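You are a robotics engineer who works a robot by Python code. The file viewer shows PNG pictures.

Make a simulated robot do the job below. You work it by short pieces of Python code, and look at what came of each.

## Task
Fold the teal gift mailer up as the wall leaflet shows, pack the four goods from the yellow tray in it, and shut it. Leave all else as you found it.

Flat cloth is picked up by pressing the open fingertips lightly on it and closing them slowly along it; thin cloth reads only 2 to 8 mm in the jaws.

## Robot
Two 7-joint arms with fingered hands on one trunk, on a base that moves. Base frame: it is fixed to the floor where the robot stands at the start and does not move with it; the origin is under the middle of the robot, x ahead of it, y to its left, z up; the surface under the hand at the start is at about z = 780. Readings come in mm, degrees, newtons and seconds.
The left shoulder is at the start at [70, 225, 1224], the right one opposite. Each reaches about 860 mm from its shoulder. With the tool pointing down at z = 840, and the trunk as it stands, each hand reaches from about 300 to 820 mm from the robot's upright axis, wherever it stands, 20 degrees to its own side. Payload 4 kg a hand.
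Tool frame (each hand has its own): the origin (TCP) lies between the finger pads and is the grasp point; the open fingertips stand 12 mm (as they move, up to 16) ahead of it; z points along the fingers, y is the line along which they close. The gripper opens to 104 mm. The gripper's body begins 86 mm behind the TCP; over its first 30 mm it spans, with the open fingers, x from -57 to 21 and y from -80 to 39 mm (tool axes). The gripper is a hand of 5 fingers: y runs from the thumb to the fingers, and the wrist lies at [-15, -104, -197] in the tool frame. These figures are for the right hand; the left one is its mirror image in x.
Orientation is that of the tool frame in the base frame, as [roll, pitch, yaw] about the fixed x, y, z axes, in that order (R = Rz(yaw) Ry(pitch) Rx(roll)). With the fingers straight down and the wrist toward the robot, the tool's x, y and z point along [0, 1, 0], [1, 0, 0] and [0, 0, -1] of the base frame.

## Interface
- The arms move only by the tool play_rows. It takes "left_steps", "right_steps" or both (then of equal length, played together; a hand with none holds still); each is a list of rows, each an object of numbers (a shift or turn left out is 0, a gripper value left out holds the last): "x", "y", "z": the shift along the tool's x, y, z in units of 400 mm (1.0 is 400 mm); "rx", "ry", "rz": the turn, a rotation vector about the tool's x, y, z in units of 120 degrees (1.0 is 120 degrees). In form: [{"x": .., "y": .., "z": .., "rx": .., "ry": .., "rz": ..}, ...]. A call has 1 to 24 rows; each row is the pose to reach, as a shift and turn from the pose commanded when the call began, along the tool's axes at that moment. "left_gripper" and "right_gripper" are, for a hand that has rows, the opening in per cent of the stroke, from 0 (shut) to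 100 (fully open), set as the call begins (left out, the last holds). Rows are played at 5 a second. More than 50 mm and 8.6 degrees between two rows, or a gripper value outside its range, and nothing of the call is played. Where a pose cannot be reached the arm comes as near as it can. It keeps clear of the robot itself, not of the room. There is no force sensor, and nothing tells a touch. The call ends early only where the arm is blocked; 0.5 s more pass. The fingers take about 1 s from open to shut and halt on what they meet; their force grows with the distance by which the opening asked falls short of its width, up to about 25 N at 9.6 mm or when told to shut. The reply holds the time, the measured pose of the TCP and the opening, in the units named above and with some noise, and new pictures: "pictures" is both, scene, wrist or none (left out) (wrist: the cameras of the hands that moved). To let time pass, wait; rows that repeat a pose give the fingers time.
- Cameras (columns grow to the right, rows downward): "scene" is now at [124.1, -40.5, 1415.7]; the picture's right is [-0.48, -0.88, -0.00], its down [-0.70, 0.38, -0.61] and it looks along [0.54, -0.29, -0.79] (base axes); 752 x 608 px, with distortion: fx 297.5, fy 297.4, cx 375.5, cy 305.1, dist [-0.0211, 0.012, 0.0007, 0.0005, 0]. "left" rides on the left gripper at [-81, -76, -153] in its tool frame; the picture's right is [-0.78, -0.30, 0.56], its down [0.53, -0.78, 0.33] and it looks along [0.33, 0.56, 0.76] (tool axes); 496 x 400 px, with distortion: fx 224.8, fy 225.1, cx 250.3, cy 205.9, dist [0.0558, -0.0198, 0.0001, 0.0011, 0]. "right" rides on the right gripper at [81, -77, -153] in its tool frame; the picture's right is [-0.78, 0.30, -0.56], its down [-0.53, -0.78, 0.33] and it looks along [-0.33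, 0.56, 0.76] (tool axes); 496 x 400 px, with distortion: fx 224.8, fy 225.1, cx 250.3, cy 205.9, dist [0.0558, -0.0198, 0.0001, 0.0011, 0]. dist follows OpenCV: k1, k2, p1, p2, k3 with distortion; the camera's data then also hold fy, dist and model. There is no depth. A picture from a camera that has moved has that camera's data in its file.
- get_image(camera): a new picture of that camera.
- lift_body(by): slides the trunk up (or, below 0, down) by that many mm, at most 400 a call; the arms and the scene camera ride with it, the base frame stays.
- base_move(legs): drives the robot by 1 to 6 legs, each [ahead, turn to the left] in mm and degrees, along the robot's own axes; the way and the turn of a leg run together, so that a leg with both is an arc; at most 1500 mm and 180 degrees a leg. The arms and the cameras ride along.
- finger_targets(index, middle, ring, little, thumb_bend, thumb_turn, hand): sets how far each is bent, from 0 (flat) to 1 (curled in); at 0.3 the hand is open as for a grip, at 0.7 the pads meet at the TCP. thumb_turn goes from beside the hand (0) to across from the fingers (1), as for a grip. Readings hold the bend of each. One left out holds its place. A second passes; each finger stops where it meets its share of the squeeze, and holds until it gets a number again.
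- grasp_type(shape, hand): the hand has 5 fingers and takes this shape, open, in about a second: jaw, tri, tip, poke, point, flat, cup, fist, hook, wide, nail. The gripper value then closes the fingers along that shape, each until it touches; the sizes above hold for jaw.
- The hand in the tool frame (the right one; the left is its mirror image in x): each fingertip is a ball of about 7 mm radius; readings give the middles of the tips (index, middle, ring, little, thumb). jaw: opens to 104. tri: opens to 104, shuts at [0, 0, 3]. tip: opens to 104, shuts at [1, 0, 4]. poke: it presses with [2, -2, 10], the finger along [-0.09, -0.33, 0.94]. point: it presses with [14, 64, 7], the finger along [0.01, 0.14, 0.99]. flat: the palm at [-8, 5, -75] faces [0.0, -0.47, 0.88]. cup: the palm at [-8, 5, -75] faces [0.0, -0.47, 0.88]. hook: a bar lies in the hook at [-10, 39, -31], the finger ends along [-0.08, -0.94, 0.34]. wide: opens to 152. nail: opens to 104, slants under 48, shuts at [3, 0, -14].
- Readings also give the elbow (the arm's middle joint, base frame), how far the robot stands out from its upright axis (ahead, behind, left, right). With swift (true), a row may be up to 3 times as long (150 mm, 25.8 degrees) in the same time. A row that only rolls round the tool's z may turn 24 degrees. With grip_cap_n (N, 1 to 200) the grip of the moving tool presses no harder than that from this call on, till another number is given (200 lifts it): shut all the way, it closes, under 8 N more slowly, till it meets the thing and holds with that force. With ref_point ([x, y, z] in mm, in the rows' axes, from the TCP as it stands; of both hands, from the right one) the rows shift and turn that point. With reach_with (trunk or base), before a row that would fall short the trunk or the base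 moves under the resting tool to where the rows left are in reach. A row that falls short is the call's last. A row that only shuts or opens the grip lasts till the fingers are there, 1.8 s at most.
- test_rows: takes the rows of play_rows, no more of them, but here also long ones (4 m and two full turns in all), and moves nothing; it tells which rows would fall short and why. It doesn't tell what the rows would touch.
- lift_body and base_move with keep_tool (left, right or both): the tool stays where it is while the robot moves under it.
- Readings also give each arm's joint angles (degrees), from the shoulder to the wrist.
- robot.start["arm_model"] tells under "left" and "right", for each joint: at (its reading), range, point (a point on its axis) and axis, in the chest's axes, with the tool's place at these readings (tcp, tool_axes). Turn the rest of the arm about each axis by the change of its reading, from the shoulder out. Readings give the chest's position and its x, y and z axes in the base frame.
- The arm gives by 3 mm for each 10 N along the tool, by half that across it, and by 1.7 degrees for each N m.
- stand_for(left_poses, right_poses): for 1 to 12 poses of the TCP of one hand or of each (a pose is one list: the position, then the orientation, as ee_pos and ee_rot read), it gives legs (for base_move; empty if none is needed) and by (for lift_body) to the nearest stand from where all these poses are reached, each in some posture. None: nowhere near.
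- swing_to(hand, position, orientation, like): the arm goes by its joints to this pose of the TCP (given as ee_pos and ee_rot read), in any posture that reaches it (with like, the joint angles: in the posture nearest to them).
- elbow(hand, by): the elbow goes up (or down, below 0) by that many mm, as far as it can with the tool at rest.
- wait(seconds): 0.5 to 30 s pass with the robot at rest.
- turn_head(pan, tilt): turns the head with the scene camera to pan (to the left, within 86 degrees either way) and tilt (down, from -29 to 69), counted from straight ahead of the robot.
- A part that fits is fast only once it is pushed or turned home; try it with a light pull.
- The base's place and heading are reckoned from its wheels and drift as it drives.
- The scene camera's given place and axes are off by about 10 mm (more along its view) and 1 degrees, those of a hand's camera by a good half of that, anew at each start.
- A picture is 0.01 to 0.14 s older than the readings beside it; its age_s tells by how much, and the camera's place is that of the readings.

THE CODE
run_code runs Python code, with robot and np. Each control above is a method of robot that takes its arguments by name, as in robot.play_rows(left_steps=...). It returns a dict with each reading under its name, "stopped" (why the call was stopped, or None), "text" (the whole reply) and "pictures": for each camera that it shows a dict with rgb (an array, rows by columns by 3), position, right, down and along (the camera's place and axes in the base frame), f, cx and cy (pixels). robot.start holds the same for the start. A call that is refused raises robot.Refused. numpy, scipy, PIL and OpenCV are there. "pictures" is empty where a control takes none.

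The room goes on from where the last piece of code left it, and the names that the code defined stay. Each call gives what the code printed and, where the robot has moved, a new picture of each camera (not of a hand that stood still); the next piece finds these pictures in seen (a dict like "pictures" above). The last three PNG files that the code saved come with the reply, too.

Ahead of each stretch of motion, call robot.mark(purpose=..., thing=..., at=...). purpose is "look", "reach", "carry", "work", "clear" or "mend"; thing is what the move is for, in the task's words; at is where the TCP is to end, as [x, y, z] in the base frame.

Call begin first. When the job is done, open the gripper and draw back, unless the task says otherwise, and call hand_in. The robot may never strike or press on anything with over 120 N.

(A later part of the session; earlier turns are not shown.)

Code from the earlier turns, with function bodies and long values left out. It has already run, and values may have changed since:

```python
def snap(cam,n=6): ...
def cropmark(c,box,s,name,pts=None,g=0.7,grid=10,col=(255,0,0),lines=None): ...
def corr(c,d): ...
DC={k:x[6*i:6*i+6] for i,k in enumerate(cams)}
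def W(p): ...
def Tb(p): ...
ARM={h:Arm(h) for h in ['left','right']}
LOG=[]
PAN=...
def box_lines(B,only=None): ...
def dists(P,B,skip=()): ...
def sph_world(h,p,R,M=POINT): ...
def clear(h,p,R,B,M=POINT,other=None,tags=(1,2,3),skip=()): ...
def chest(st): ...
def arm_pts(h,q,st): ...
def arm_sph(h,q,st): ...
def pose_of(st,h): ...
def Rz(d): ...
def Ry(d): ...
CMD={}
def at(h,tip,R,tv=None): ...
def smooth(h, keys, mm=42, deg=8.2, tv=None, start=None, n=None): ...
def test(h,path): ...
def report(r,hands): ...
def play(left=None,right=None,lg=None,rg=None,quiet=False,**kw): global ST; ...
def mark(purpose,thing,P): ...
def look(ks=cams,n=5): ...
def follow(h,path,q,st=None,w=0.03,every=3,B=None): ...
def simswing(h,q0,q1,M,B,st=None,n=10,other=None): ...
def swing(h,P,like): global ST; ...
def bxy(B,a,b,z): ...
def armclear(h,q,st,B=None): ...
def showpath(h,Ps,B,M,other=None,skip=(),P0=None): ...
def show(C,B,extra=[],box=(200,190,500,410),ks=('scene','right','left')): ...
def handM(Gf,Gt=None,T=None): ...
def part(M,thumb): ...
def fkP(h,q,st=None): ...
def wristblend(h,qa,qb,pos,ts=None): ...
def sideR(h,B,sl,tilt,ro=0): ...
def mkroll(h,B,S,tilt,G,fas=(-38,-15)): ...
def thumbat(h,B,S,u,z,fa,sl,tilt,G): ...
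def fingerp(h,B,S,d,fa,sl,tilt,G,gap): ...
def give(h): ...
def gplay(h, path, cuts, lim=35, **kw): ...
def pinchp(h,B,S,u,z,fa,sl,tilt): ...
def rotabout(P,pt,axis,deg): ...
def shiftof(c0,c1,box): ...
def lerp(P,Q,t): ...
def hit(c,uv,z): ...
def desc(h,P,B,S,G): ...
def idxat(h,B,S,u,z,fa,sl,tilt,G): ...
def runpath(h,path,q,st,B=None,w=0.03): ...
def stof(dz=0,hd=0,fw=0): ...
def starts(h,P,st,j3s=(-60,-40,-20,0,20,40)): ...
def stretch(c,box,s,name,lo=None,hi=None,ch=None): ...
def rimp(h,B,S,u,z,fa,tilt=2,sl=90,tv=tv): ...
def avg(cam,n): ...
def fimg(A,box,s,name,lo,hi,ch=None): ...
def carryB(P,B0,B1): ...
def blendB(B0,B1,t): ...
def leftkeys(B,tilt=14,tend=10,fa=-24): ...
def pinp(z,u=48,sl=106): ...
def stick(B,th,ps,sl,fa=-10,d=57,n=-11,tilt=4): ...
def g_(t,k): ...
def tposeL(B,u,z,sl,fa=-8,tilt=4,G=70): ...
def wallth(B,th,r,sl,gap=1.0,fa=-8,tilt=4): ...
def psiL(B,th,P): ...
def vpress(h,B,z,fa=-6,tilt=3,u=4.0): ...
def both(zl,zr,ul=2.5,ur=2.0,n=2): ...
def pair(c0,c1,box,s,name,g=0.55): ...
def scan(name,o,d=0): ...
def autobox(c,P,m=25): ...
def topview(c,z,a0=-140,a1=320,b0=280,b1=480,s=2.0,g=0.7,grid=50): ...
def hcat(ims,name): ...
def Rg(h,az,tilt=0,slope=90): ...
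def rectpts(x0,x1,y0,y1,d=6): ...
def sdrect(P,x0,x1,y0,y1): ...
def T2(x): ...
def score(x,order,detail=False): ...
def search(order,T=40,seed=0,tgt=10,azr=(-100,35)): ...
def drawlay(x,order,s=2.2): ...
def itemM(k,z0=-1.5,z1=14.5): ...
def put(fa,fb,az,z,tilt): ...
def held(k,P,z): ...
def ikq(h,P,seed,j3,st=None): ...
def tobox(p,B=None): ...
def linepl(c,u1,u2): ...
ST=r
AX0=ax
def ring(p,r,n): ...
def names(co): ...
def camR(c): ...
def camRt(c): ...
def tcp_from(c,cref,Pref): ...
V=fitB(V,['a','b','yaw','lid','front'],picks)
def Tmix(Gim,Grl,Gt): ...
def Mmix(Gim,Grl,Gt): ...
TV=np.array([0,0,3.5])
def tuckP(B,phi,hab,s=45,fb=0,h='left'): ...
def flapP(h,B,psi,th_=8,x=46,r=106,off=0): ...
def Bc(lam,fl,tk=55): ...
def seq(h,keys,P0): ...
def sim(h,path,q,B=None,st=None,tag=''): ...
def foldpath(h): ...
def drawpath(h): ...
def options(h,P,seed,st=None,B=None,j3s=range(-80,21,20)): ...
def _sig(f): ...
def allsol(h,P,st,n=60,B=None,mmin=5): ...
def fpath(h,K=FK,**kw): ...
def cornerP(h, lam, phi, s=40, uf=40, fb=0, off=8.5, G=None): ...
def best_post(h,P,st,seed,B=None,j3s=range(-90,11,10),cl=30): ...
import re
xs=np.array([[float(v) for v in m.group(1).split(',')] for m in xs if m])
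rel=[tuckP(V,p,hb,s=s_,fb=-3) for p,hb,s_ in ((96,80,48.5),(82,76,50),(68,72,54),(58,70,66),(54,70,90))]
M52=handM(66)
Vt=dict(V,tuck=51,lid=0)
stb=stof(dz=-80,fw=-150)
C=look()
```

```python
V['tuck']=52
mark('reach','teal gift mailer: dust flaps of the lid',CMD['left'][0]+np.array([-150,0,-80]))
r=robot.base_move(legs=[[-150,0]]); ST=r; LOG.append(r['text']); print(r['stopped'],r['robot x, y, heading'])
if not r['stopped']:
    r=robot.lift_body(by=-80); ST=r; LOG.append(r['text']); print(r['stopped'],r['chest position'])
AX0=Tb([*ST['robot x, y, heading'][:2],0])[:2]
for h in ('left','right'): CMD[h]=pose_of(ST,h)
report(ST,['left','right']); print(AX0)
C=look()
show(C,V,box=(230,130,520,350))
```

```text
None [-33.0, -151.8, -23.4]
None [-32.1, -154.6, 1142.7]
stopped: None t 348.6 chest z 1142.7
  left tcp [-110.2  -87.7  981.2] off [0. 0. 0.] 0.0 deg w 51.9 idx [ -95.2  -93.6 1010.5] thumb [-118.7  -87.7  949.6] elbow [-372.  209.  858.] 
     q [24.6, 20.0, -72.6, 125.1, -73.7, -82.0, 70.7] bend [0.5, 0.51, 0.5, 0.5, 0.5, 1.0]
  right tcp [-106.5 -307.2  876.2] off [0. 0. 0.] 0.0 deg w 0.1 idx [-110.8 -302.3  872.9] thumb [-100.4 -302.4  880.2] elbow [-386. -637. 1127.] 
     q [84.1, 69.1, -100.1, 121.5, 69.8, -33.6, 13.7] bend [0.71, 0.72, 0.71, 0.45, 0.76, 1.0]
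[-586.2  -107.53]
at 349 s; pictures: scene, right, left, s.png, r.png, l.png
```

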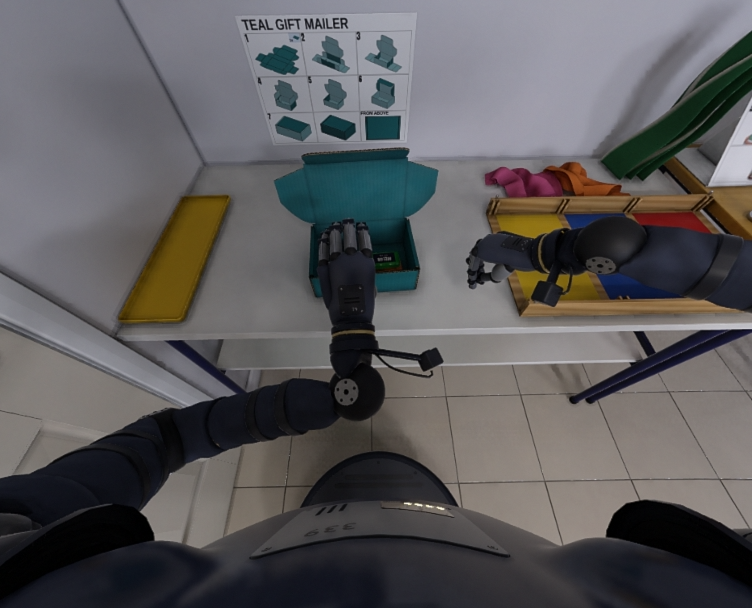

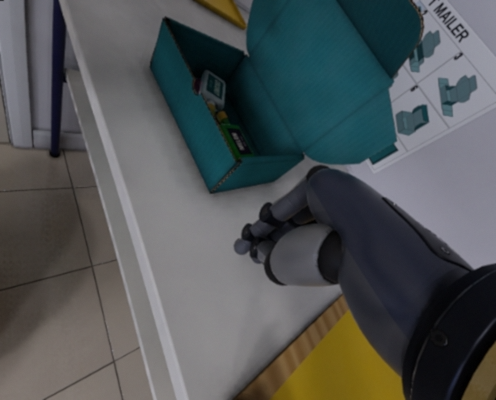

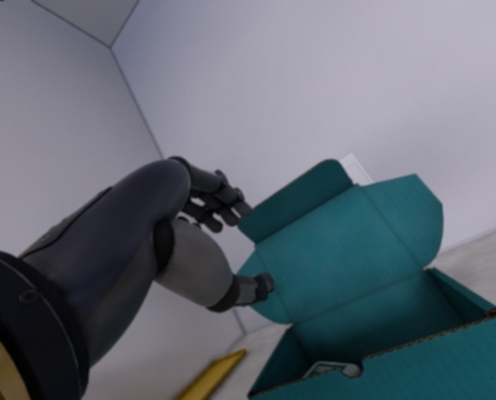

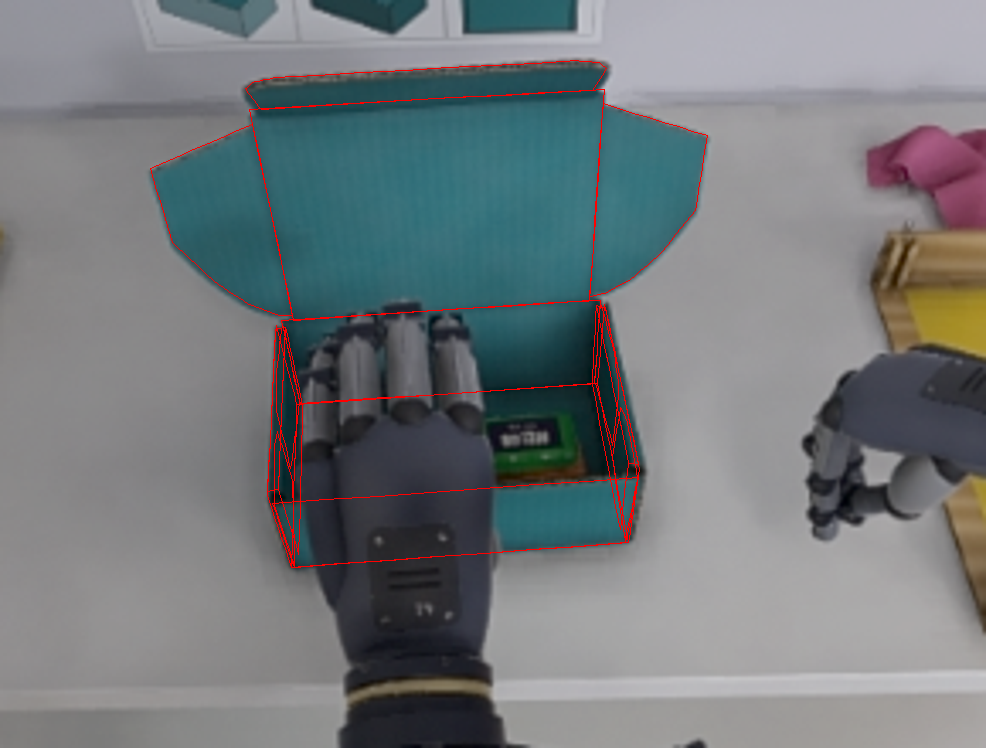

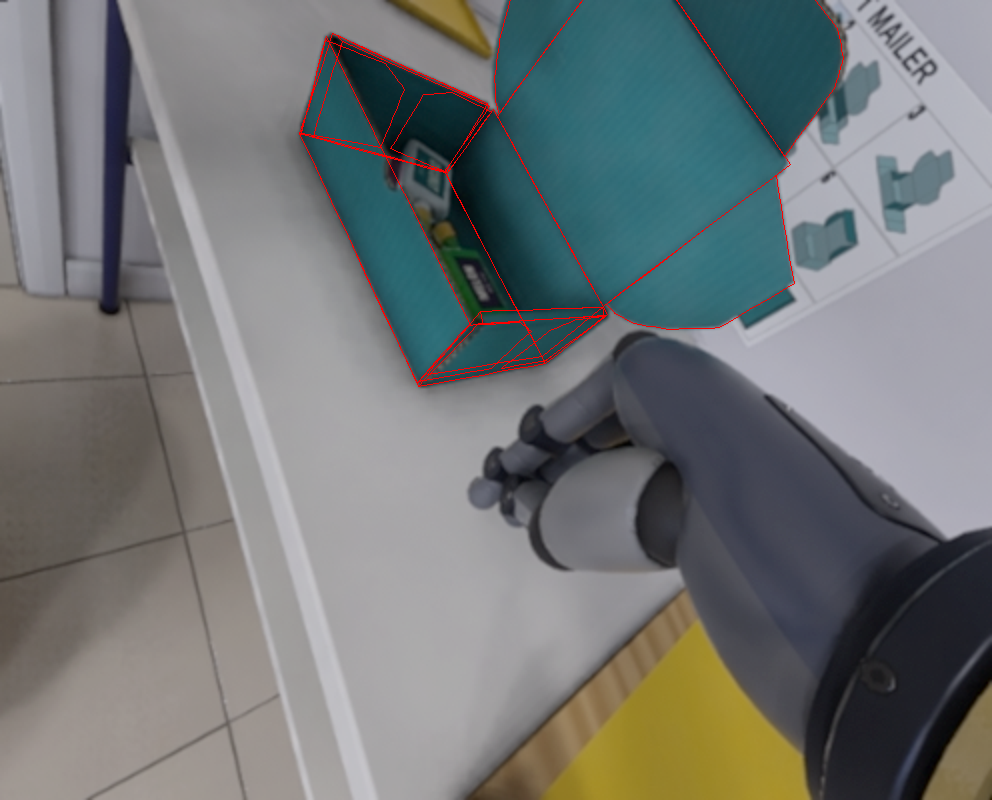

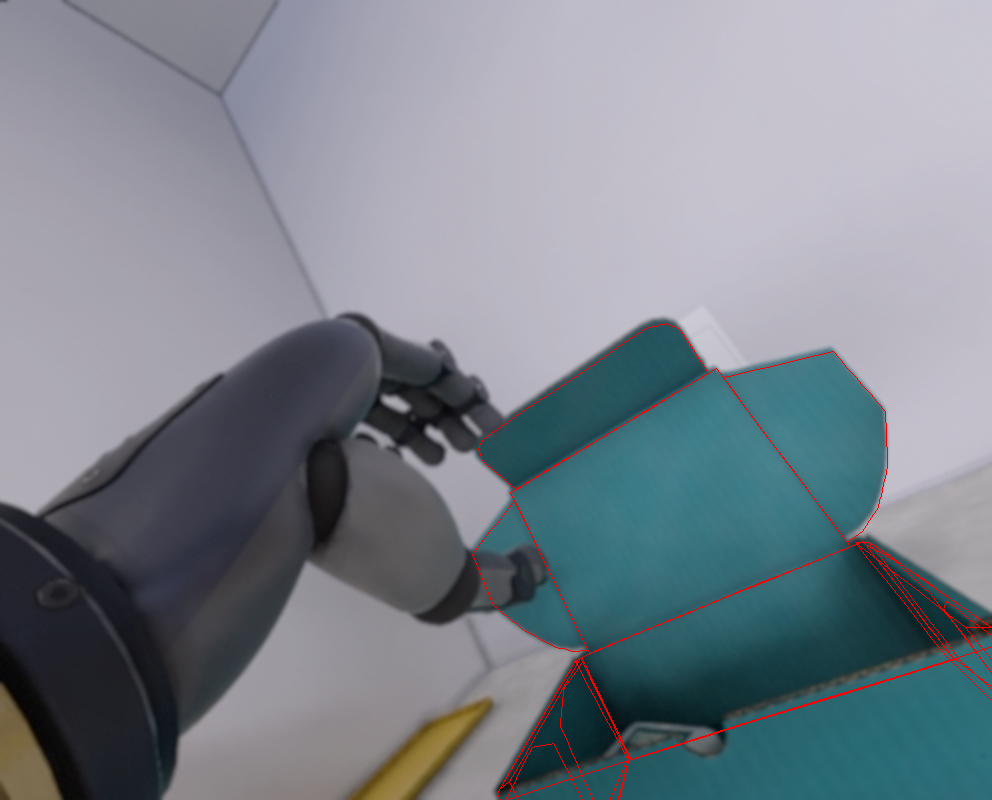

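```python
print(PAN['front'][1],PAN['front'][3],PAN['back'][3])
cropmark(C['left'],(300,140,496,340),5,'l.png',lines=box_lines(V),grid=0)
cropmark(C['right'],(140,0,440,210),3.6,'r.png',lines=box_lines(V),grid=0)
MR0=handM(14); MR=handM(66)
PRE_={}
for h,seed in (('left',[38,36,-25,97,45,-53,71]),('right',[38,30,-25,90,45,-50,65])):
    Pp=flapP(h,Bc(-3.5,0,52),20,35,r=108); Pq=(Pp[0]-Pp[1][:,2]*48,Pp[1]); PRE_[h]=Pq
    print(h,Pq[0].round()); options(h,Pq,seed,B=V,j3s=range(-50,11,15))
```

```text
(-74.5, 0) [(-74.5, -111), (-74.5, 111), (-149, 111), (-149, -111)] [(74.5, -110.5), (149.7, -110.5), (149.7, 110.5), (74.5, 110.5)]
left [ 81. 106. 991.]
      [ 54.  57. -50. 100.  57. -40.  85.] [-344.  380. 1039.] m 44 [(-50, 'handle'), (7, 'wall')]
      [ 44.  51. -35. 100.  55. -47.  78.] [-344.  360.  999.] m 44 [(-30, 'handle'), (27, 'wall')]
      [ 37.  41. -20. 100.  51. -56.  69.] [-340.  324.  953.] m 44 [(19, 'handle'), (63, 'wall')]
      [ 34.  27.  -5. 100.  45. -67.  57.] [-330.  262.  909.] m 44 [(87, 'handle'), (88, 'torso')]
      [ 34.  11.  10. 100.  35. -79.  43.] [-312.  176.  887.] m 34 [(60, 'torso'), (130, 'table')]
right [ 105. -270.  991.]
      [ 58.  44. -50.  90.  63. -42.  71.] [-304. -556. 1020.] m 54 [(122, 'torso'), (164, 'rackF')]
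      [ 49.  37. -35.  90.  58. -51.  65.] [-305. -529.  980.] m 54 [(111, 'torso'), (139, 'rackF')]
      [ 43.  27. -20.  90.  52. -60.  56.] [-303. -484.  941.] m 50 [(94, 'torso'), (115, 'rackF')]
      [ 40.  15.  -5.  90.  43. -70.  46.] [-297. -421.  912.] m 38 [(71, 'torso'), (95, 'rackF')]
      [ 41.   1.  10.  90.  32. -79.  34.] [-286. -346.  907.] m 24 [(47, 'torso'), (99, 'rackF')]
at 349 s; pictures: l.png, r.png
```

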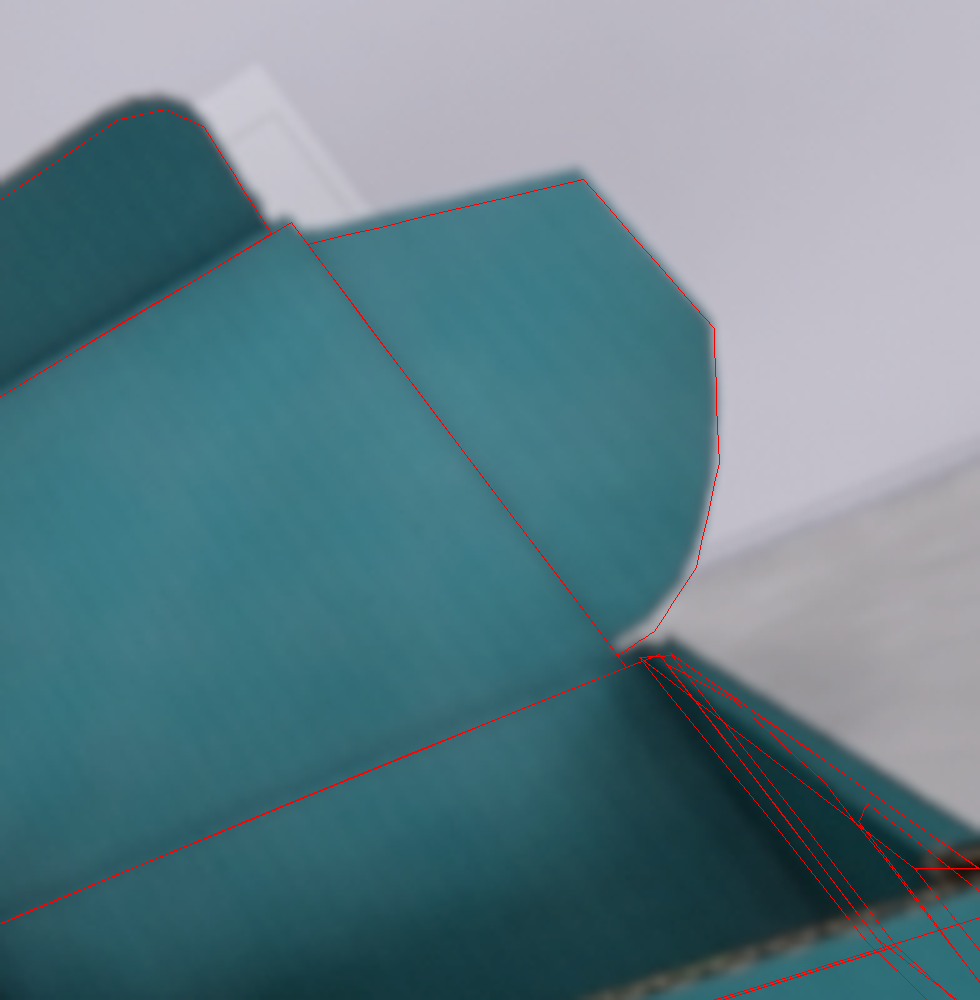

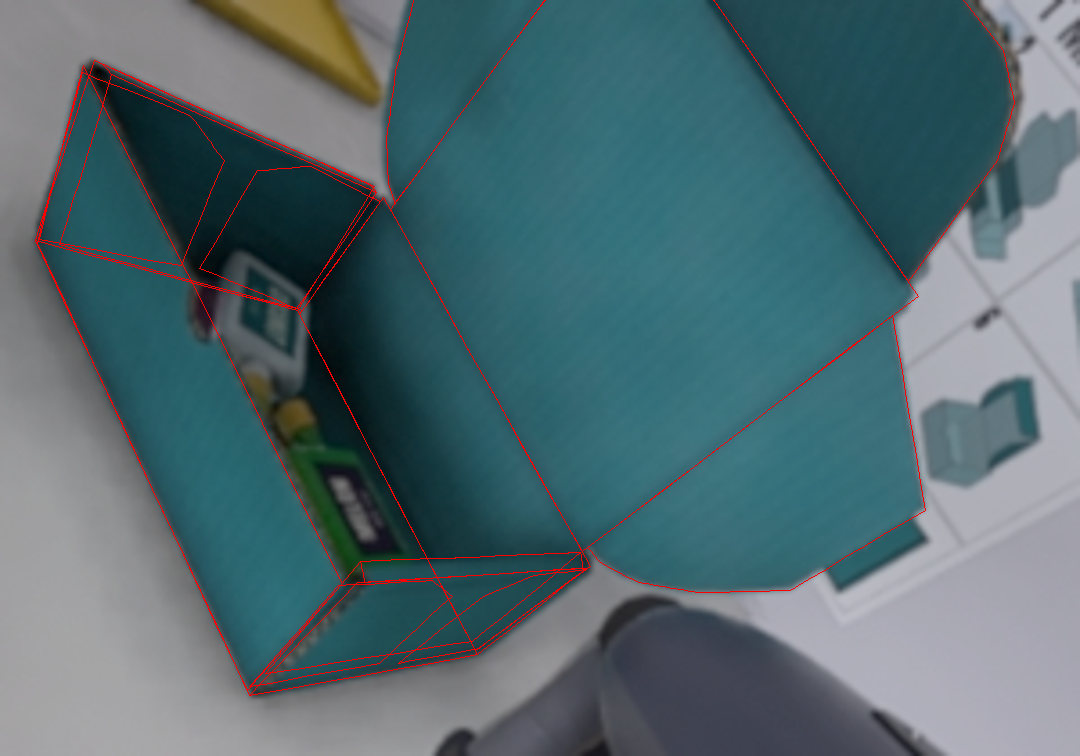

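```python
B0f=Bc(-3.5,0,52)
PF={h:flapP(h,B0f,20,35,r=108) for h in ('left','right')}
PRE_={'left':(PF['left'][0]-PF['left'][1][:,2]*60,PF['left'][1]),'right':(PF['right'][0]-PF['right'][1][:,2]*75,PF['right'][1])}
qL=ikq('left',PRE_['left'],[34,22,0,100,42,-71,52],0); qR=ikq('right',PRE_['right'],[43,27,-20,90,52,-60,56],-18)
print(qL.round(),arm_pts('left',qL,ST)[1].round(),qR.round(),arm_pts('right',qR,ST)[1].round())
print('left'); simswing('left',ST['left_joint angles'],qL,handM(66),B0f,other=sph_world('right',*CMD['right'],handM(14)))
print('right'); simswing('right',ST['right_joint angles'],qR,handM(14),B0f)
for h in ('left','right'):
    pa=[lerp(PRE_[h],PF[h],t) for t in (0.25,0.5,0.75,1)]
    showpath(h,pa,B0f,handM(66),P0=PRE_[h])
FK=[(-3.5,0,20,35),(-3.5,14,28,34),(-3.5,28,36,33),(-3.5,42,44,31),(-3.5,56,51,29),(-3.5,70,57,27),(-3.5,84,62,25),(0,100,66,22),(12,100,66,19),(25,100,65,16),(38,100,64,13),(50,97,62,11)]
Mpin=Mmix(17,66,17)
pl=fpath('left',FK,r=108); pr=fpath('right',FK,r=108)
showpath('left',pl,[Bc(l,f,52) for l,f,_,_ in FK],Mpin,other=[sph_world('right',*p,Mpin) for p in pr],skip=('dustL',),P0=pl[0])
for (l,f,_,_),p in zip(FK,pl):
    S_=sph_world('left',*p,Mpin); d=dists(S_[:,:3],Bc(l,f,52))['dustL']-S_[:,3]; i=np.argsort(d)
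    far=Mpin[:,2]<-6
    print(l,f,'min %.1f'%d.min(),'links %.1f'%d[far].min(),Mpin[far][d[far].argmin()][:4].round())
```

```text
[ 33.  24.   0. 100.  44. -72.  54.] [-327.  247.  902.] [ 44.  30. -18.  91.  54. -62.  56.] [-306. -497.  947.]
left
  0.0 [-111.  -88.  981.] (111.8, 'other', 3) (155, 'handle')
  0.1 [-68. -65. 959.] (80.2, 'front', 1) (152, 'handle')
  0.2 [-32. -40. 939.] (55.2, 'front', 1) (148, 'handle')
  0.3 [ -3. -14. 923.] (46.9, 'front', 1) (144, 'handle')
  0.4 [ 20.  11. 912.] (39.1, 'inL', 1) (141, 'front')
  0.5 [ 38.  33. 906.] (18.9, 'dustL', 1) (137, 'front')
  0.6 [ 52.  52. 907.] (1.6, 'dustL', 1) (132, 'handle')
  0.7 [ 63.  68. 916.] (-8.1, 'dustL', 1) (126, 'handle')
  0.8 [ 70.  82. 934.] (4.1, 'dustL', 1) (121, 'handle')
  0.9 [ 75.  97. 962.] (21.5, 'dustL', 1) (112, 'handle')
  1.0 [ 77. 115. 998.] (53.7, 'dustL', 1) (96, 'handle')
right
  0.0 [-107. -307.  876.] (96.6, 'front', 1) (175, 'rackF')
  0.1 [ -77. -291.  896.] (83.8, 'outR', 1) (187, 'rackF')
  0.2 [ -50. -274.  917.] (85.2, 'outR', 1) (201, 'rackF')
  0.3 [ -24. -258.  940.] (94.1, 'dustR', 1) (210, 'rackF')
  0.4 [  -2. -245.  962.] (75.0, 'tuck', 1) (212, 'rackF')
  0.5 [  19. -237.  984.] (57.6, 'tuck', 1) (203, 'rackF')
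  0.6 [  39. -235. 1002.] (50.0, 'tuck', 1) (189, 'rackF')
  0.7 [  57. -240. 1015.] (50.3, 'tuck', 1) (173, 'rackF')
  0.8 [  73. -251. 1021.] (51.9, 'dustR', 1) (156, 'rackF')
  0.9 [  87. -269. 1019.] (52.7, 'dustR', 1) (140, 'rackF')
  1.0 [  98. -291. 1007.] (59.2, 'dustR', 1) (125, 'rackF')
   0 [ 82. 103. 990.] d 15 0.0 [(29.1, 'dustL', 0), (75.2, 'lid', 0)]
   1 [ 87.  92. 981.] d 15 0.0 [(20.9, 'dustL', 0), (63.0, 'lid', 0)]
   2 [ 92.  81. 972.] d 15 0.0 [(18.6, 'dustL', 0), (50.9, 'lid', 0)]
   3 [ 97.  70. 964.] d 15 0.0 [(20.0, 'dustL', 0), (39.0, 'lid', 0)]
   0 [ 103. -276.  996.] d 19 0.0 [(37.4, 'dustR', 0), (84.4, 'lid', 0)]
   1 [ 107. -262.  985.] d 19 0.0 [(24.4, 'dustR', 0), (69.1, 'lid', 0)]
   2 [ 111. -247.  975.] d 19 0.0 [(18.6, 'dustR', 0), (53.9, 'lid', 0)]
   3 [ 116. -232.  964.] d 19 0.0 [(20.0, 'dustR', 0), (39.0, 'lid', 0)]
   0 [ 97.  70. 964.] d 0 0.0 [(36.3, 'lid', 0), (54.4, 'tuck', 0)]
   1 [ 85.  67. 965.] d 12 8.1 [(37.2, 'lid', 0), (53.8, 'tuck', 0)]
   2 [ 75.  63. 965.] d 12 8.1 [(36.6, 'lid', 0), (52.9, 'tuck', 0)]
   3 [ 66.  55. 966.] d 12 8.2 [(36.0, 'lid', 0), (51.8, 'tuck', 0)]
   4 [ 59.  46. 966.] d 12 7.3 [(35.2, 'lid', 0), (50.3, 'tuck', 0)]
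   5 [ 54.  36. 966.] d 12 6.3 [(34.3, 'lid', 0), (48.0, 'tuck', 0)]
   6 [ 52.  24. 966.] d 11 5.4 [(33.4, 'lid', 0), (45.6, 'tuck', 0)]
   7 [ 46.  11. 963.] d 15 5.0 [(32.0, 'lid', 0), (43.2, 'tuck', 0)]
   8 [ 25.  10. 951.] d 25 3.0 [(31.2, 'lid', 0), (43.4, 'tuck', 0)]
   9 [  5.   9. 934.] d 27 3.2 [(30.5, 'lid', 0), (39.2, 'outL', 0)]
   10 [-11.   8. 912.] d 27 3.2 [(21.1, 'outL', 0), (21.1, 'rimL', 0)]
   11 [-21.  10. 889.] d 25 2.8 [(10.0, 'outL', 0), (10.0, 'rimL', 0)]
-3.5 0 min -1.8 links 5.6 [ 7. 18. -9.  8.]
-3.5 14 min -0.9 links 6.6 [ 7. 18. -9.  8.]
-3.5 28 min -0.2 links 6.6 [  0. -14.  -9.   8.]
-3.5 42 min -0.1 links 5.6 [  0. -14.  -9.   8.]
-3.5 56 min -0.4 links 4.1 [  0. -14.  -9.   8.]
-3.5 70 min -0.9 links 2.2 [  0. -14.  -9.   8.]
-3.5 84 min -1.6 links -0.3 [  0. -14.  -9.   8.]
0 100 min -3.9 links -3.9 [  0. -14.  -9.   8.]
12 100 min -3.8 links -3.8 [  0. -14.  -9.   8.]
25 100 min -3.8 links -3.8 [  0. -14.  -9.   8.]
38 100 min -3.2 links -3.2 [  0. -14.  -9.   8.]
50 97 min -2.5 links -2.3 [  0. -14.  -9.   8.]
at 349 s; pictures: none, as the robot has not moved
```

```python
P0_=CMD['left']; mid=lerp(P0_,PF['left'],0.55); mid=(np.array([5,75,995.]),mid[1])
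pre=lerp(P0_,PF['left'],0.9); pre=(PF['left'][0]-PF['left'][1][:,2]*48,pre[1])
pL=smooth('left',[mid,pre,PF['left']],mm=42,deg=8.3)
showpath('left',pL,B0f,handM(66),other=sph_world('right',*PRE_['right'],handM(66)))
q1,_=follow('left',pL,np.array(ST['left_joint angles']),B=B0f,every=2)
sim('left',pl[1:],q1,Bc(50,97,52))
print(test('left',pL)); print(test('left',pL+pl[1:]))
```

```text
0 [-97. -62. 984.] d 29 5.0 [(101.7, 'front', 0), (127.0, 'inL', 0)]
   1 [-78. -26. 988.] d 41 7.6 [(99.9, 'front', 0), (108.5, 'inL', 0)]
   2 [-57.   8. 991.] d 40 8.1 [(87.9, 'tuck', 0), (100.5, 'inL', 0)]
   3 [-36.  37. 993.] d 36 8.1 [(74.1, 'tuck', 0), (103.4, 'inL', 0)]
   4 [-15.  60. 995.] d 31 8.1 [(70.6, 'tuck', 0), (86.2, 'dustL', 0)]
   5 [  7.  76. 995.] d 27 8.1 [(65.1, 'dustL', 0), (71.3, 'tuck', 0)]
   6 [ 29.  89. 995.] d 26 8.1 [(46.3, 'dustL', 0), (77.5, 'tuck', 0)]
   7 [ 53.  99. 994.] d 26 8.1 [(35.0, 'dustL', 0), (79.2, 'lid', 0)]
   8 [ 74. 105. 992.] d 22 8.1 [(32.7, 'dustL', 0), (80.3, 'lid', 0)]
   9 [ 90.  92. 980.] d 24 7.7 [(23.9, 'dustL', 0), (60.6, 'lid', 0)]
   10 [ 97.  70. 964.] d 29 3.8 [(20.0, 'dustL', 0), (39.0, 'lid', 0)]
   0 [ 23.  24. -67. 129. -67. -79.  73.] err 0.0 elbow [-381.  228.  861.] (65, 'torso')
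   2 [ 23.  35. -50. 135. -41. -72.  80.] err 0.0 elbow [-390.  290.  890.] (82, 'handle')
   4 [ 25.  44. -36. 132. -12. -64.  86.] err 0.0 elbow [-390.  335.  928.] (27, 'handle')
   6 [ 31.  49. -30. 121.  14. -56.  86.] err 0.0 elbow [-377.  353.  957.] (-7, 'handle')
   8 [ 39.  49. -31. 106.  39. -49.  80.] err 0.0 elbow [-352.  354.  979.] (-21, 'handle')
   10 [ 42.  42. -34.  97.  47. -48.  77.] err 0.0 elbow [-326.  325.  968.] (10, 'handle')
 11 rows end [  1.  10. -30. 116. -52. -56. 139.] elbow [-488.  159.  816.] margin 27 (21, 'torso') dq 15 min|j6| 53
every row is in reach
every row is in reach
at 349 s; pictures: scene
```

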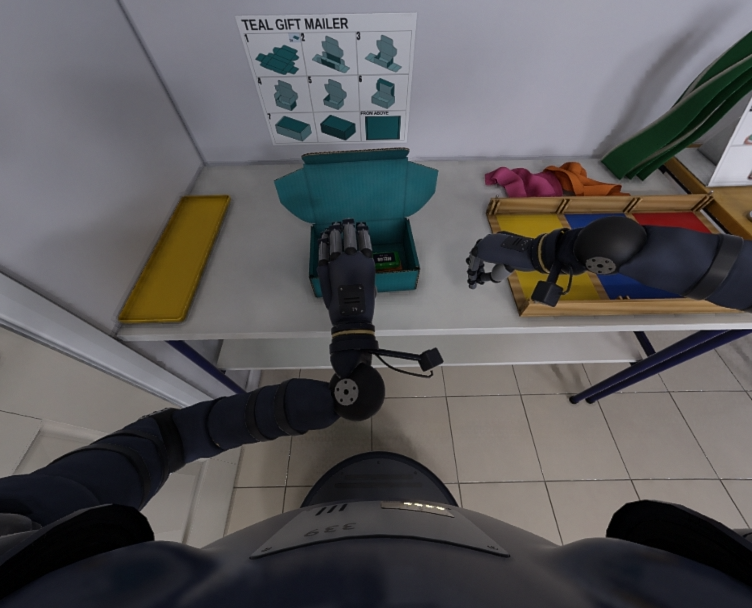

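```python
def swingclear(h,q0,q1,M,B,n=16,other=None):
    c,Rc=chest(ST); m=(999,); ma=(999,)
    for t in np.linspace(0,1,n+1):
        q=np.array(q0)*(1-t)+np.array(q1)*t; p,R,_,_=ARM[h].fk(q); P=(Rc@p+c,Rc@R)
        m=min(m,clear(h,*P,B,M,other=other,tags=(0,1,2,3))[0]); ma=min(ma,armclear(h,q,ST,B)[0])
    return m,ma
PF={h:flapP(h,B0f,25,32,r=108) for h in ('left','right')}
q0=np.array(ST['left_joint angles'])
for off,ps,th_ in (((-30,55,45),25,32),((-45,55,30),25,32),((-60,50,30),25,32),((-45,60,55),25,28),((-70,45,20),32,28),((-50,40,40),32,28),((-90,30,30),35,25)):
    Pq=(PF['left'][0]+np.array(off),flapP('left',B0f,ps,th_,r=108)[1])
    for j3 in (0,-12):
        q=ikq('left',Pq,[34,22,0,100,42,-71,52],j3)
        print(off,ps,th_,j3,q.round(),arm_pts('left',q,ST)[1].round(),swingclear('left',q0,q,handM(66),B0f))
```

```text
(-30, 55, 45) 25 32 0 [ 30.  27.   0. 105.  42. -69.  62.] [-343.  260.  898.] ((-1.9, 'dustL', 0), (58, 'torso'))
(-30, 55, 45) 25 32 -12 [ 32.  40. -12. 105.  47. -59.  73.] [-356.  321.  936.] ((1.7, 'dustL', 0), (30, 'handle'))
(-45, 55, 30) 25 32 0 [ 26.  28.   0. 108.  42. -67.  63.] [-363.  269.  891.] ((10.7, 'dustL', 0), (58, 'torso'))
(-45, 55, 30) 25 32 -12 [ 28.  42. -12. 108.  46. -57.  75.] [-375.  331.  934.] ((-0.9, 'inL', 0), (25, 'handle'))
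(-60, 50, 30) 25 32 0 [ 24.  29.   0. 112.  42. -68.  66.] [-374.  275.  888.] ((21.2, 'dustL', 0), (58, 'torso'))
(-60, 50, 30) 25 32 -12 [ 26.  44. -12. 112.  46. -57.  78.] [-385.  339.  935.] ((1.2, 'inL', 0), (19, 'handle'))
(-45, 60, 55) 25 28 0 [ 27.  31.   0. 109.  46. -65.  66.] [-363.  284.  901.] ((9.4, 'dustL', 0), (58, 'torso'))
(-45, 60, 55) 25 28 -12 [ 29.  45. -12. 109.  50. -54.  78.] [-377.  343.  945.] ((1.9, 'inL', 0), (8, 'handle'))
(-70, 45, 20) 32 28 0 [ 18.  27.   0. 117.  32. -64.  75.] [-399.  261.  869.] ((33.2, 'dustL', 0), (58, 'torso'))
(-70, 45, 20) 32 28 -12 [ 20.  43. -12. 117.  33. -55.  91.] [-405.  333.  919.] ((15.9, 'inL', 0), (35, 'handle'))
(-50, 40, 40) 32 28 0 [ 24.  23.   0. 114.  31. -68.  73.] [-369.  243.  874.] ((16.5, 'dustL', 0), (58, 'torso'))
(-50, 40, 40) 32 28 -12 [ 26.  39. -12. 114.  33. -59.  88.] [-378.  315.  917.] ((18.8, 'dustL', 0), (48, 'handle'))
(-90, 30, 30) 35 25 0 [ 15.  24.   0. 124.  25. -65.  80.] [-412.  245.  856.] ((51.9, 'dustL', 0), (58, 'torso'))
(-90, 30, 30) 35 25 -12 [ 17.  41. -12. 124.  25. -57. 100.] [-416.  328.  909.] ((36.1, 'inL', 0), (44, 'handle'))
at 349 s; pictures: none, as the robot has not moved
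```

```python
PQ={'left':(PF['left'][0]+np.array([-70,45,20]),flapP('left',B0f,32,28,r=108)[1]),'right':(PF['right'][0]+np.array([-50,-60,35]),flapP('right',B0f,28,30,r=108)[1])}
qL=ikq('left',PQ['left'],[34,22,0,100,42,-71,52],1); qR=ikq('right',PQ['right'],[43,27,-20,90,52,-60,56],-16)
print(qL.round(),qR.round(),swingclear('left',ST['left_joint angles'],qL,handM(66),B0f),swingclear('right',ST['right_joint angles'],qR,handM(14),B0f))
AP={}
for h,q in (('left',qL),('right',qR)):
    k1=(PF[h][0]-PF[h][1][:,2]*38,PF[h][1])
    AP[h]=smooth(h,[k1,PF[h]],start=PQ[h],n=5)
    showpath(h,AP[h],B0f,handM(66) if h=='left' else [handM(g) for g in (14,25,45,60,66)],P0=PQ[h])
    q1,_=follow(h,AP[h],q,B=B0f,every=2)
FK=[(-3.5,0,25,32),(-3.5,14,31,32),(-3.5,28,38,31),(-3.5,42,45,30),(-3.5,56,52,28),(-3.5,70,59,26),(-3.5,84,65,24),(0,100,70,22),(12,100,70,19),(25,100,69,16),(38,100,67,13),(50,97,64,11)]
pl=fpath('left',FK,r=108); pr=fpath('right',FK,r=108)
print([clear('left',*a,None,Mpin,other=sph_world('right',*b,Mpin))[0] for a,b in zip(pl,pr)][-6:])
```

```text
[ 18.  25.   1. 117.  32. -65.  73.] [ 34.  32. -16. 104.  44. -58.  71.] ((32.9, 'dustL', 0), (58, 'torso')) ((51.5, 'tuck', 1), (95, 'torso'))
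   0 [ 42. 113. 984.] d 15 1.8 [(41.9, 'dustL', 0), (99.7, 'tuck', 0)]
   1 [ 63. 108. 984.] d 22 2.9 [(29.0, 'dustL', 0), (85.9, 'lid', 0)]
   2 [ 82.  97. 984.] d 22 3.4 [(23.3, 'dustL', 0), (66.8, 'lid', 0)]
   3 [ 93.  81. 973.] d 22 0.0 [(19.3, 'dustL', 0), (47.5, 'lid', 0)]
   4 [ 96.  70. 964.] d 15 0.0 [(18.5, 'dustL', 0), (36.3, 'lid', 0)]
   0 [ 21.  26.  -1. 114.  33. -64.  72.] err 0.0 elbow [-384.  257.  873.] (76, 'torso')
   2 [ 31.  27.  -7. 103.  39. -63.  66.] err 0.0 elbow [-342.  259.  898.] (85, 'torso')
   4 [ 31.  24. -11.  99.  35. -60.  67.] err 0.0 elbow [-335.  241.  893.] (79, 'torso')
   0 [  78. -285.  996.] d 14 0.9 [(47.5, 'dustR', 0), (95.5, 'lid', 0)]
   1 [  93. -274.  990.] d 20 1.4 [(27.9, 'dustR', 0), (81.6, 'lid', 0)]
   2 [ 105. -259.  982.] d 20 1.3 [(14.4, 'dustR', 0), (64.1, 'lid', 0)]
   3 [ 113. -244.  972.] d 20 0.0 [(15.8, 'dustR', 0), (46.9, 'lid', 0)]
   4 [ 115. -232.  964.] d 14 0.0 [(18.5, 'dustR', 0), (36.3, 'lid', 0)]
   0 [ 36.  31. -18. 101.  45. -58.  70.] err 0.0 elbow [-337. -503.  923.] (95, 'torso')
   2 [ 41.  27. -22.  93.  45. -56.  66.] err 0.0 elbow [-313. -483.  930.] (91, 'torso')
   4 [ 41.  24. -25.  90.  41. -53.  67.] err 0.0 elbow [-306. -464.  924.] (85, 'torso')
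[(86.1, 'other', 2), (24.6, 'other', 2), (26.6, 'other', 2), (35.9, 'other', 2), (52.9, 'other', 2), (64.4, 'table', 1)]
at 349 s; pictures: none, as the robot has not moved
```

```python
mark('reach','teal gift mailer: left dust flap',PF['left'])
swing('left',PQ['left'],qL)
mark('reach','teal gift mailer: right dust flap',PF['right'])
swing('right',PQ['right'],qR)
assert Tb(ST['left_elbow'])[1]<300
mark('reach','teal gift mailer: both dust flaps',PF['right'])
play(left=AP['left'],right=AP['right'],rg=50)
C=look()
show(C,B0f,box=(200,110,550,360))
```

```text
stopped: stopped (left hand): the arm was blocked; the commanded pose is now the measured one t 352.1 chest z 1142.9
  left tcp [ 26.5  93.7 958.4] off [  0.1 -20.9 -25.3] 7.4 deg w 51.9 idx [ 56.5 106.7 965.5] thumb [  1.4  73.4 953.1] elbow [-394.  365.  965.] 
     q [27.0, 51.9, -31.1, 118.1, 19.0, -49.1, 107.2] bend [0.5, 0.51, 0.5, 0.5, 0.5, 1.0]
Traceback (most recent call last):
  File "code404", line 2, in <module>
    swing('left',PQ['left'],qL)
    ~~~~~^^^^^^^^^^^^^^^^^^^^^^
  File "code28", line 10, in swing
    if r['stopped']: CMD[h]=pose_of(r,h); raise RuntimeError('stopped')
                                          ^^^^^^^^^^^^^^^^^^^^^^^^^^^^^
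RuntimeError: stopped
at 352 s; pictures: scene, left
```

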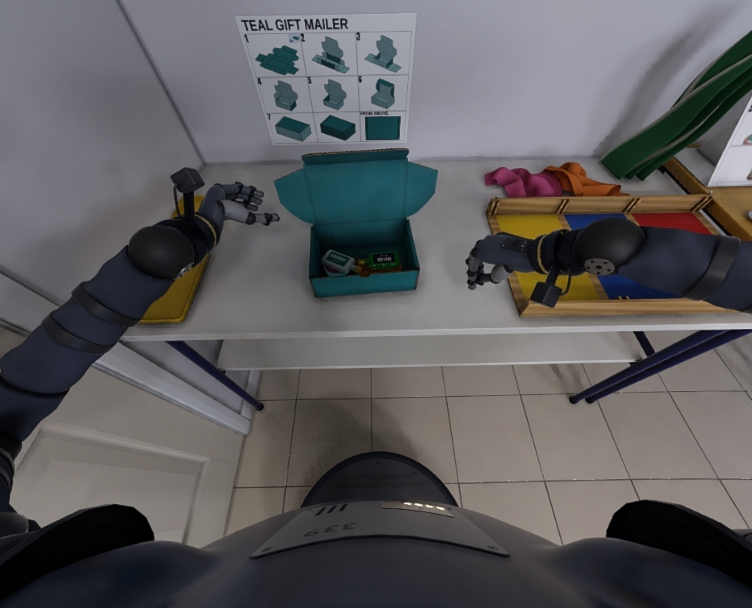

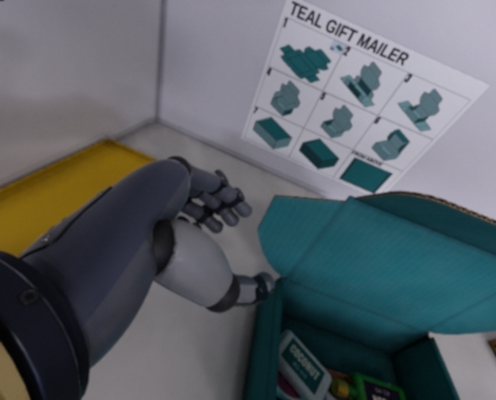

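```python
print(ST['text'])
q=np.array(ST['left_joint angles']); A_=arm_sph('left',q,ST); D_=dists(A_[:,:3],B0f)
for n in ('handle','wall','table','tray'):
    d=D_[n]-A_[:,3]; i=d.argmin(); print(n,d.min().round(1),i,A_[i].round())
print(arm_pts('left',q,ST))
print(clear('left',*CMD['left'],B0f,handM(66),tags=(0,1,2,3)))
import PIL.Image as I
c=snap('scene',5); im=I.fromarray(np.clip(c['rgb'],0,255).astype(np.uint8)).crop((0,250,300,608)).resize((900,1074),I.BICUBIC); im.save('s.png')
```

```text
time_s: 352.1
left_ee_pos: [610.1, -201.1, 958.4]
left_ee_rot: [168.7, 57.3, 93.0]
left_grip_width: 51.9
left_shape: wide
left_bend: [0.5, 0.51, 0.5, 0.5, 0.5, 1.0]
left_fingertips: [[-6.7, 32.6, 3.7], [10.3, 32.1, 3.9], [26.5, 32.6, 0.6], [43.4, 35.1, -11.7], [0.4, -32.6, 2.9]]
left_joint angles: [27.0, 51.9, -31.1, 118.1, 19.0, -49.1, 107.2]
left_elbow: [325.7, 211.3, 965.2]
right_ee_pos: [334.5, -520.5, 874.2]
right_ee_rot: [172.1, 0.3, 112.6]
right_grip_width: 0.1
right_shape: jaw
right_bend: [0.71, 0.72, 0.71, 0.45, 0.76, 1.0]
right_fingertips: [[6.5, 0.0, 3.3], [-11.4, 1.2, 3.3], [-25.9, 2.4, -0.4], [-43.0, 40.6, -11.9], [-1.0, 8.2, -2.9]]
right_joint angles: [83.9, 68.9, -100.2, 121.4, 69.5, -33.4, 13.9]
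right_elbow: [-51.0, -717.7, 1126.7]
trunk travel left (down, up): [-639.0, 301.0]
robot x, y, heading: [-32.9, -151.8, -23.5]
stands out: [650.0, 270.0, 559.0, 596.0]
chest position: [-31.4, -155.9, 1142.9]
chest axes: [[0.9174, -0.398, -0.0001], [0.398, 0.9174, 0.0], [0.0001, 0.0, 1.0]]
head pan, tilt: [0.0, 56.0]
stopped (left hand): the arm was blocked; the commanded pose is now the measured one
handle -17.8 9 [-395.  365.  962.   58.    4.]
wall 22.0 9 [-395.  365.  962.   58.    4.]
table 200.8 17 [-234.  229. 1017.   51.    4.]
tray 217.7 16 [-257.  248. 1009.   52.    4.]
[[-509.96  113.46 1142.89]
 [-394.66  364.98  961.99]
 [-165.58  170.24 1040.09]]
[(37.0, 'dustL', 0), (88.1, 'lid', 0), (100.7, 'outL', 0)]
at 352 s; pictures: s.png
```

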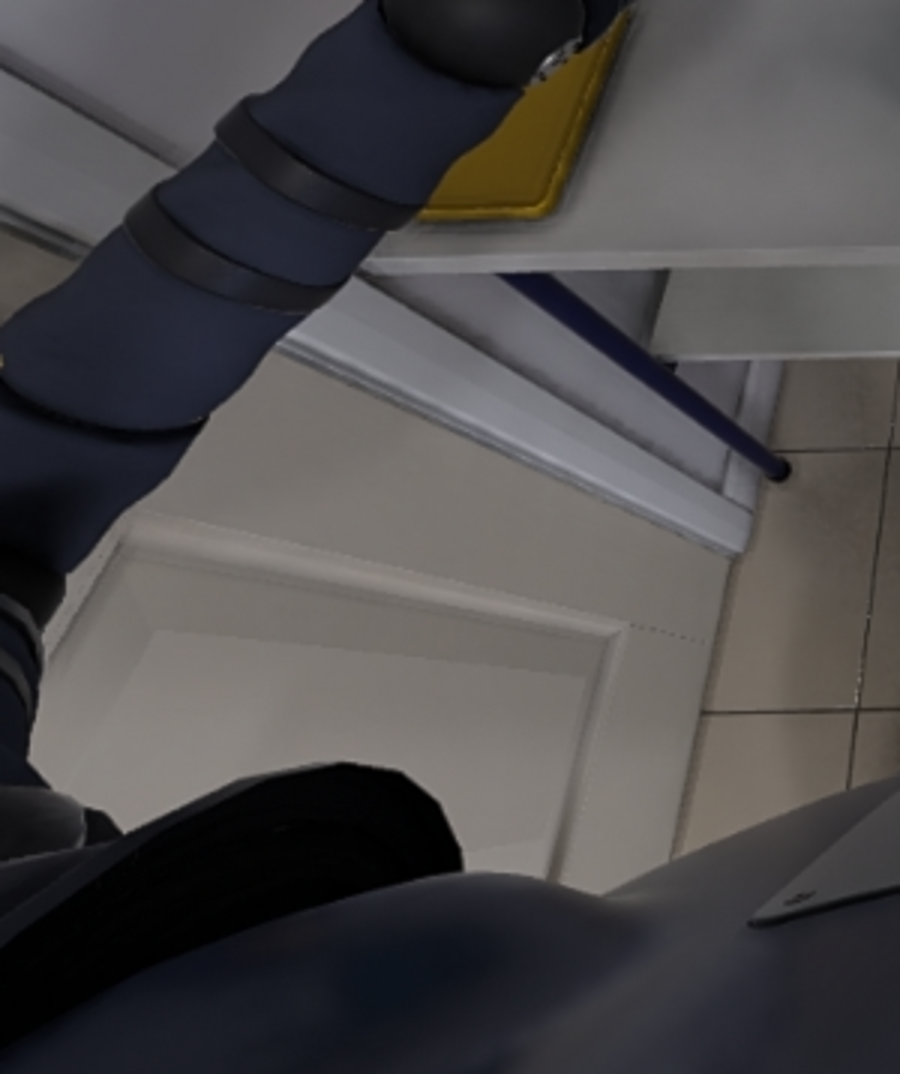

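```python
mark('mend','left elbow away from the door handle',CMD['left'])
r=robot.elbow(hand='left',by=-95); ST=r; LOG.append(r['text']); report(r,['left']); print(r['stands out'])
print(armclear('left',np.array(ST['left_joint angles']),ST,B0f))
print([t[-200:] for t in LOG[-1:]])
```

```text
stopped: None t 353.2 chest z 1142.7
  left tcp [ 28.9  92.  960.1] off [ 2.4 -1.7  1.7] 0.1 deg w 51.9 idx [ 59.  104.9 967.2] thumb [  3.8  71.7 954.8] elbow [-406.  274.  871.] 
     q [16.6, 29.8, -8.3, 118.1, 23.0, -58.1, 78.2] bend [0.5, 0.51, 0.5, 0.5, 0.5, 1.0]
[650.0, 270.0, 459.0, 597.0]
[(80, 'torso'), (102, 'handle')]
['23.5]\nstands out: [650.0, 270.0, 459.0, 597.0]\nchest position: [-31.0, -155.0, 1142.7]\nchest axes: [[0.917, -0.3988, -0.0003], [0.3988, 0.917, 0.0005], [0.0, -0.0006, 1.0]]\nhead pan, tilt: [0.0, 56.0]']
at 353 s; pictures: scene
```

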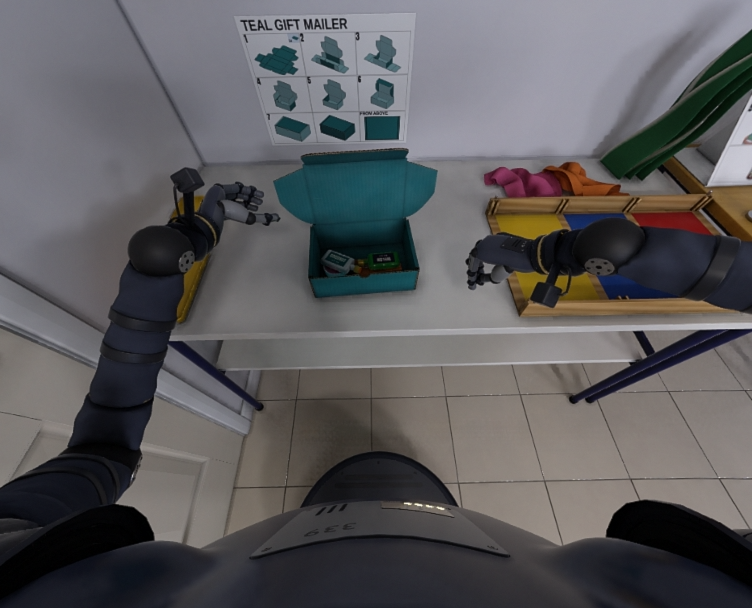

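```python
print(DC)
c=corr(snap('scene',1),DC['scene']); pc=Tb(c['position']); print(pc)
for pan,tilt in ((25,42),(30,42),(35,42),(40,40)):
    Rc_=Rz(pan)@Ry(tilt); 
    out=[]
    for p in ((-430,400,1020),(-265,400,1020),(20,-87,860),(100,-300,960)):
        d=(np.array(p)-pc)@Rc_; out.append((round(375-297*d[1]/d[0]),round(305-297*d[2]/d[0])))
    print(pan,tilt,out)
import glob; print(sorted(glob.glob('*.png'))[:80])
```

```text
{'scene': array([-0.85, -6.83,  3.62,  0.95,  0.13, -0.66]), 'left': array([ 1.18,  1.14, -0.35,  0.37,  0.  ,  0.05]), 'right': array([ 0.7 , -2.78, -3.56, -0.08, -0.22, -0.11])}
[-446.   -111.61 1331.21]
25 42 [(18, 365), (141, 291), (456, 333), (589, 304)]
30 42 [(59, 342), (172, 279), (476, 339), (620, 318)]
35 42 [(96, 323), (200, 269), (495, 347), (652, 334)]
40 40 [(129, 317), (228, 272), (517, 366), (690, 364)]
['a.png', 'b.png', 'c.png', 'l.png', 'leaf.png', 'leaf_r.png', 'r.png', 'r_left.png', 'r_right.png', 'r_scene.png', 's.png', 'tab_l.png', 'tab_r.png', 'table.png', 'x.png']
at 353 s; pictures: none, as the robot has not moved
```

```python
mark('look','door handle that the left elbow met',CMD['left'])
r=robot.turn_head(pan=30,tilt=42); ST=r; LOG.append(r['text'])
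C=look()
hl=[np.array([[a,b,z] for a,b,z in ((-430,388,995),(-265,388,995),(-265,388,1045),(-430,388,1045),(-430,388,995))],float)]
cropmark(C['scene'],(0,200,260,440),4,'a.png',lines=[W(x) for x in hl],grid=0,g=0.8)
show(C,B0f,box=(370,220,680,440),ks=('scene','left'))
```

```text
at 355 s; pictures: scene, a.png, s.png, l.png
```

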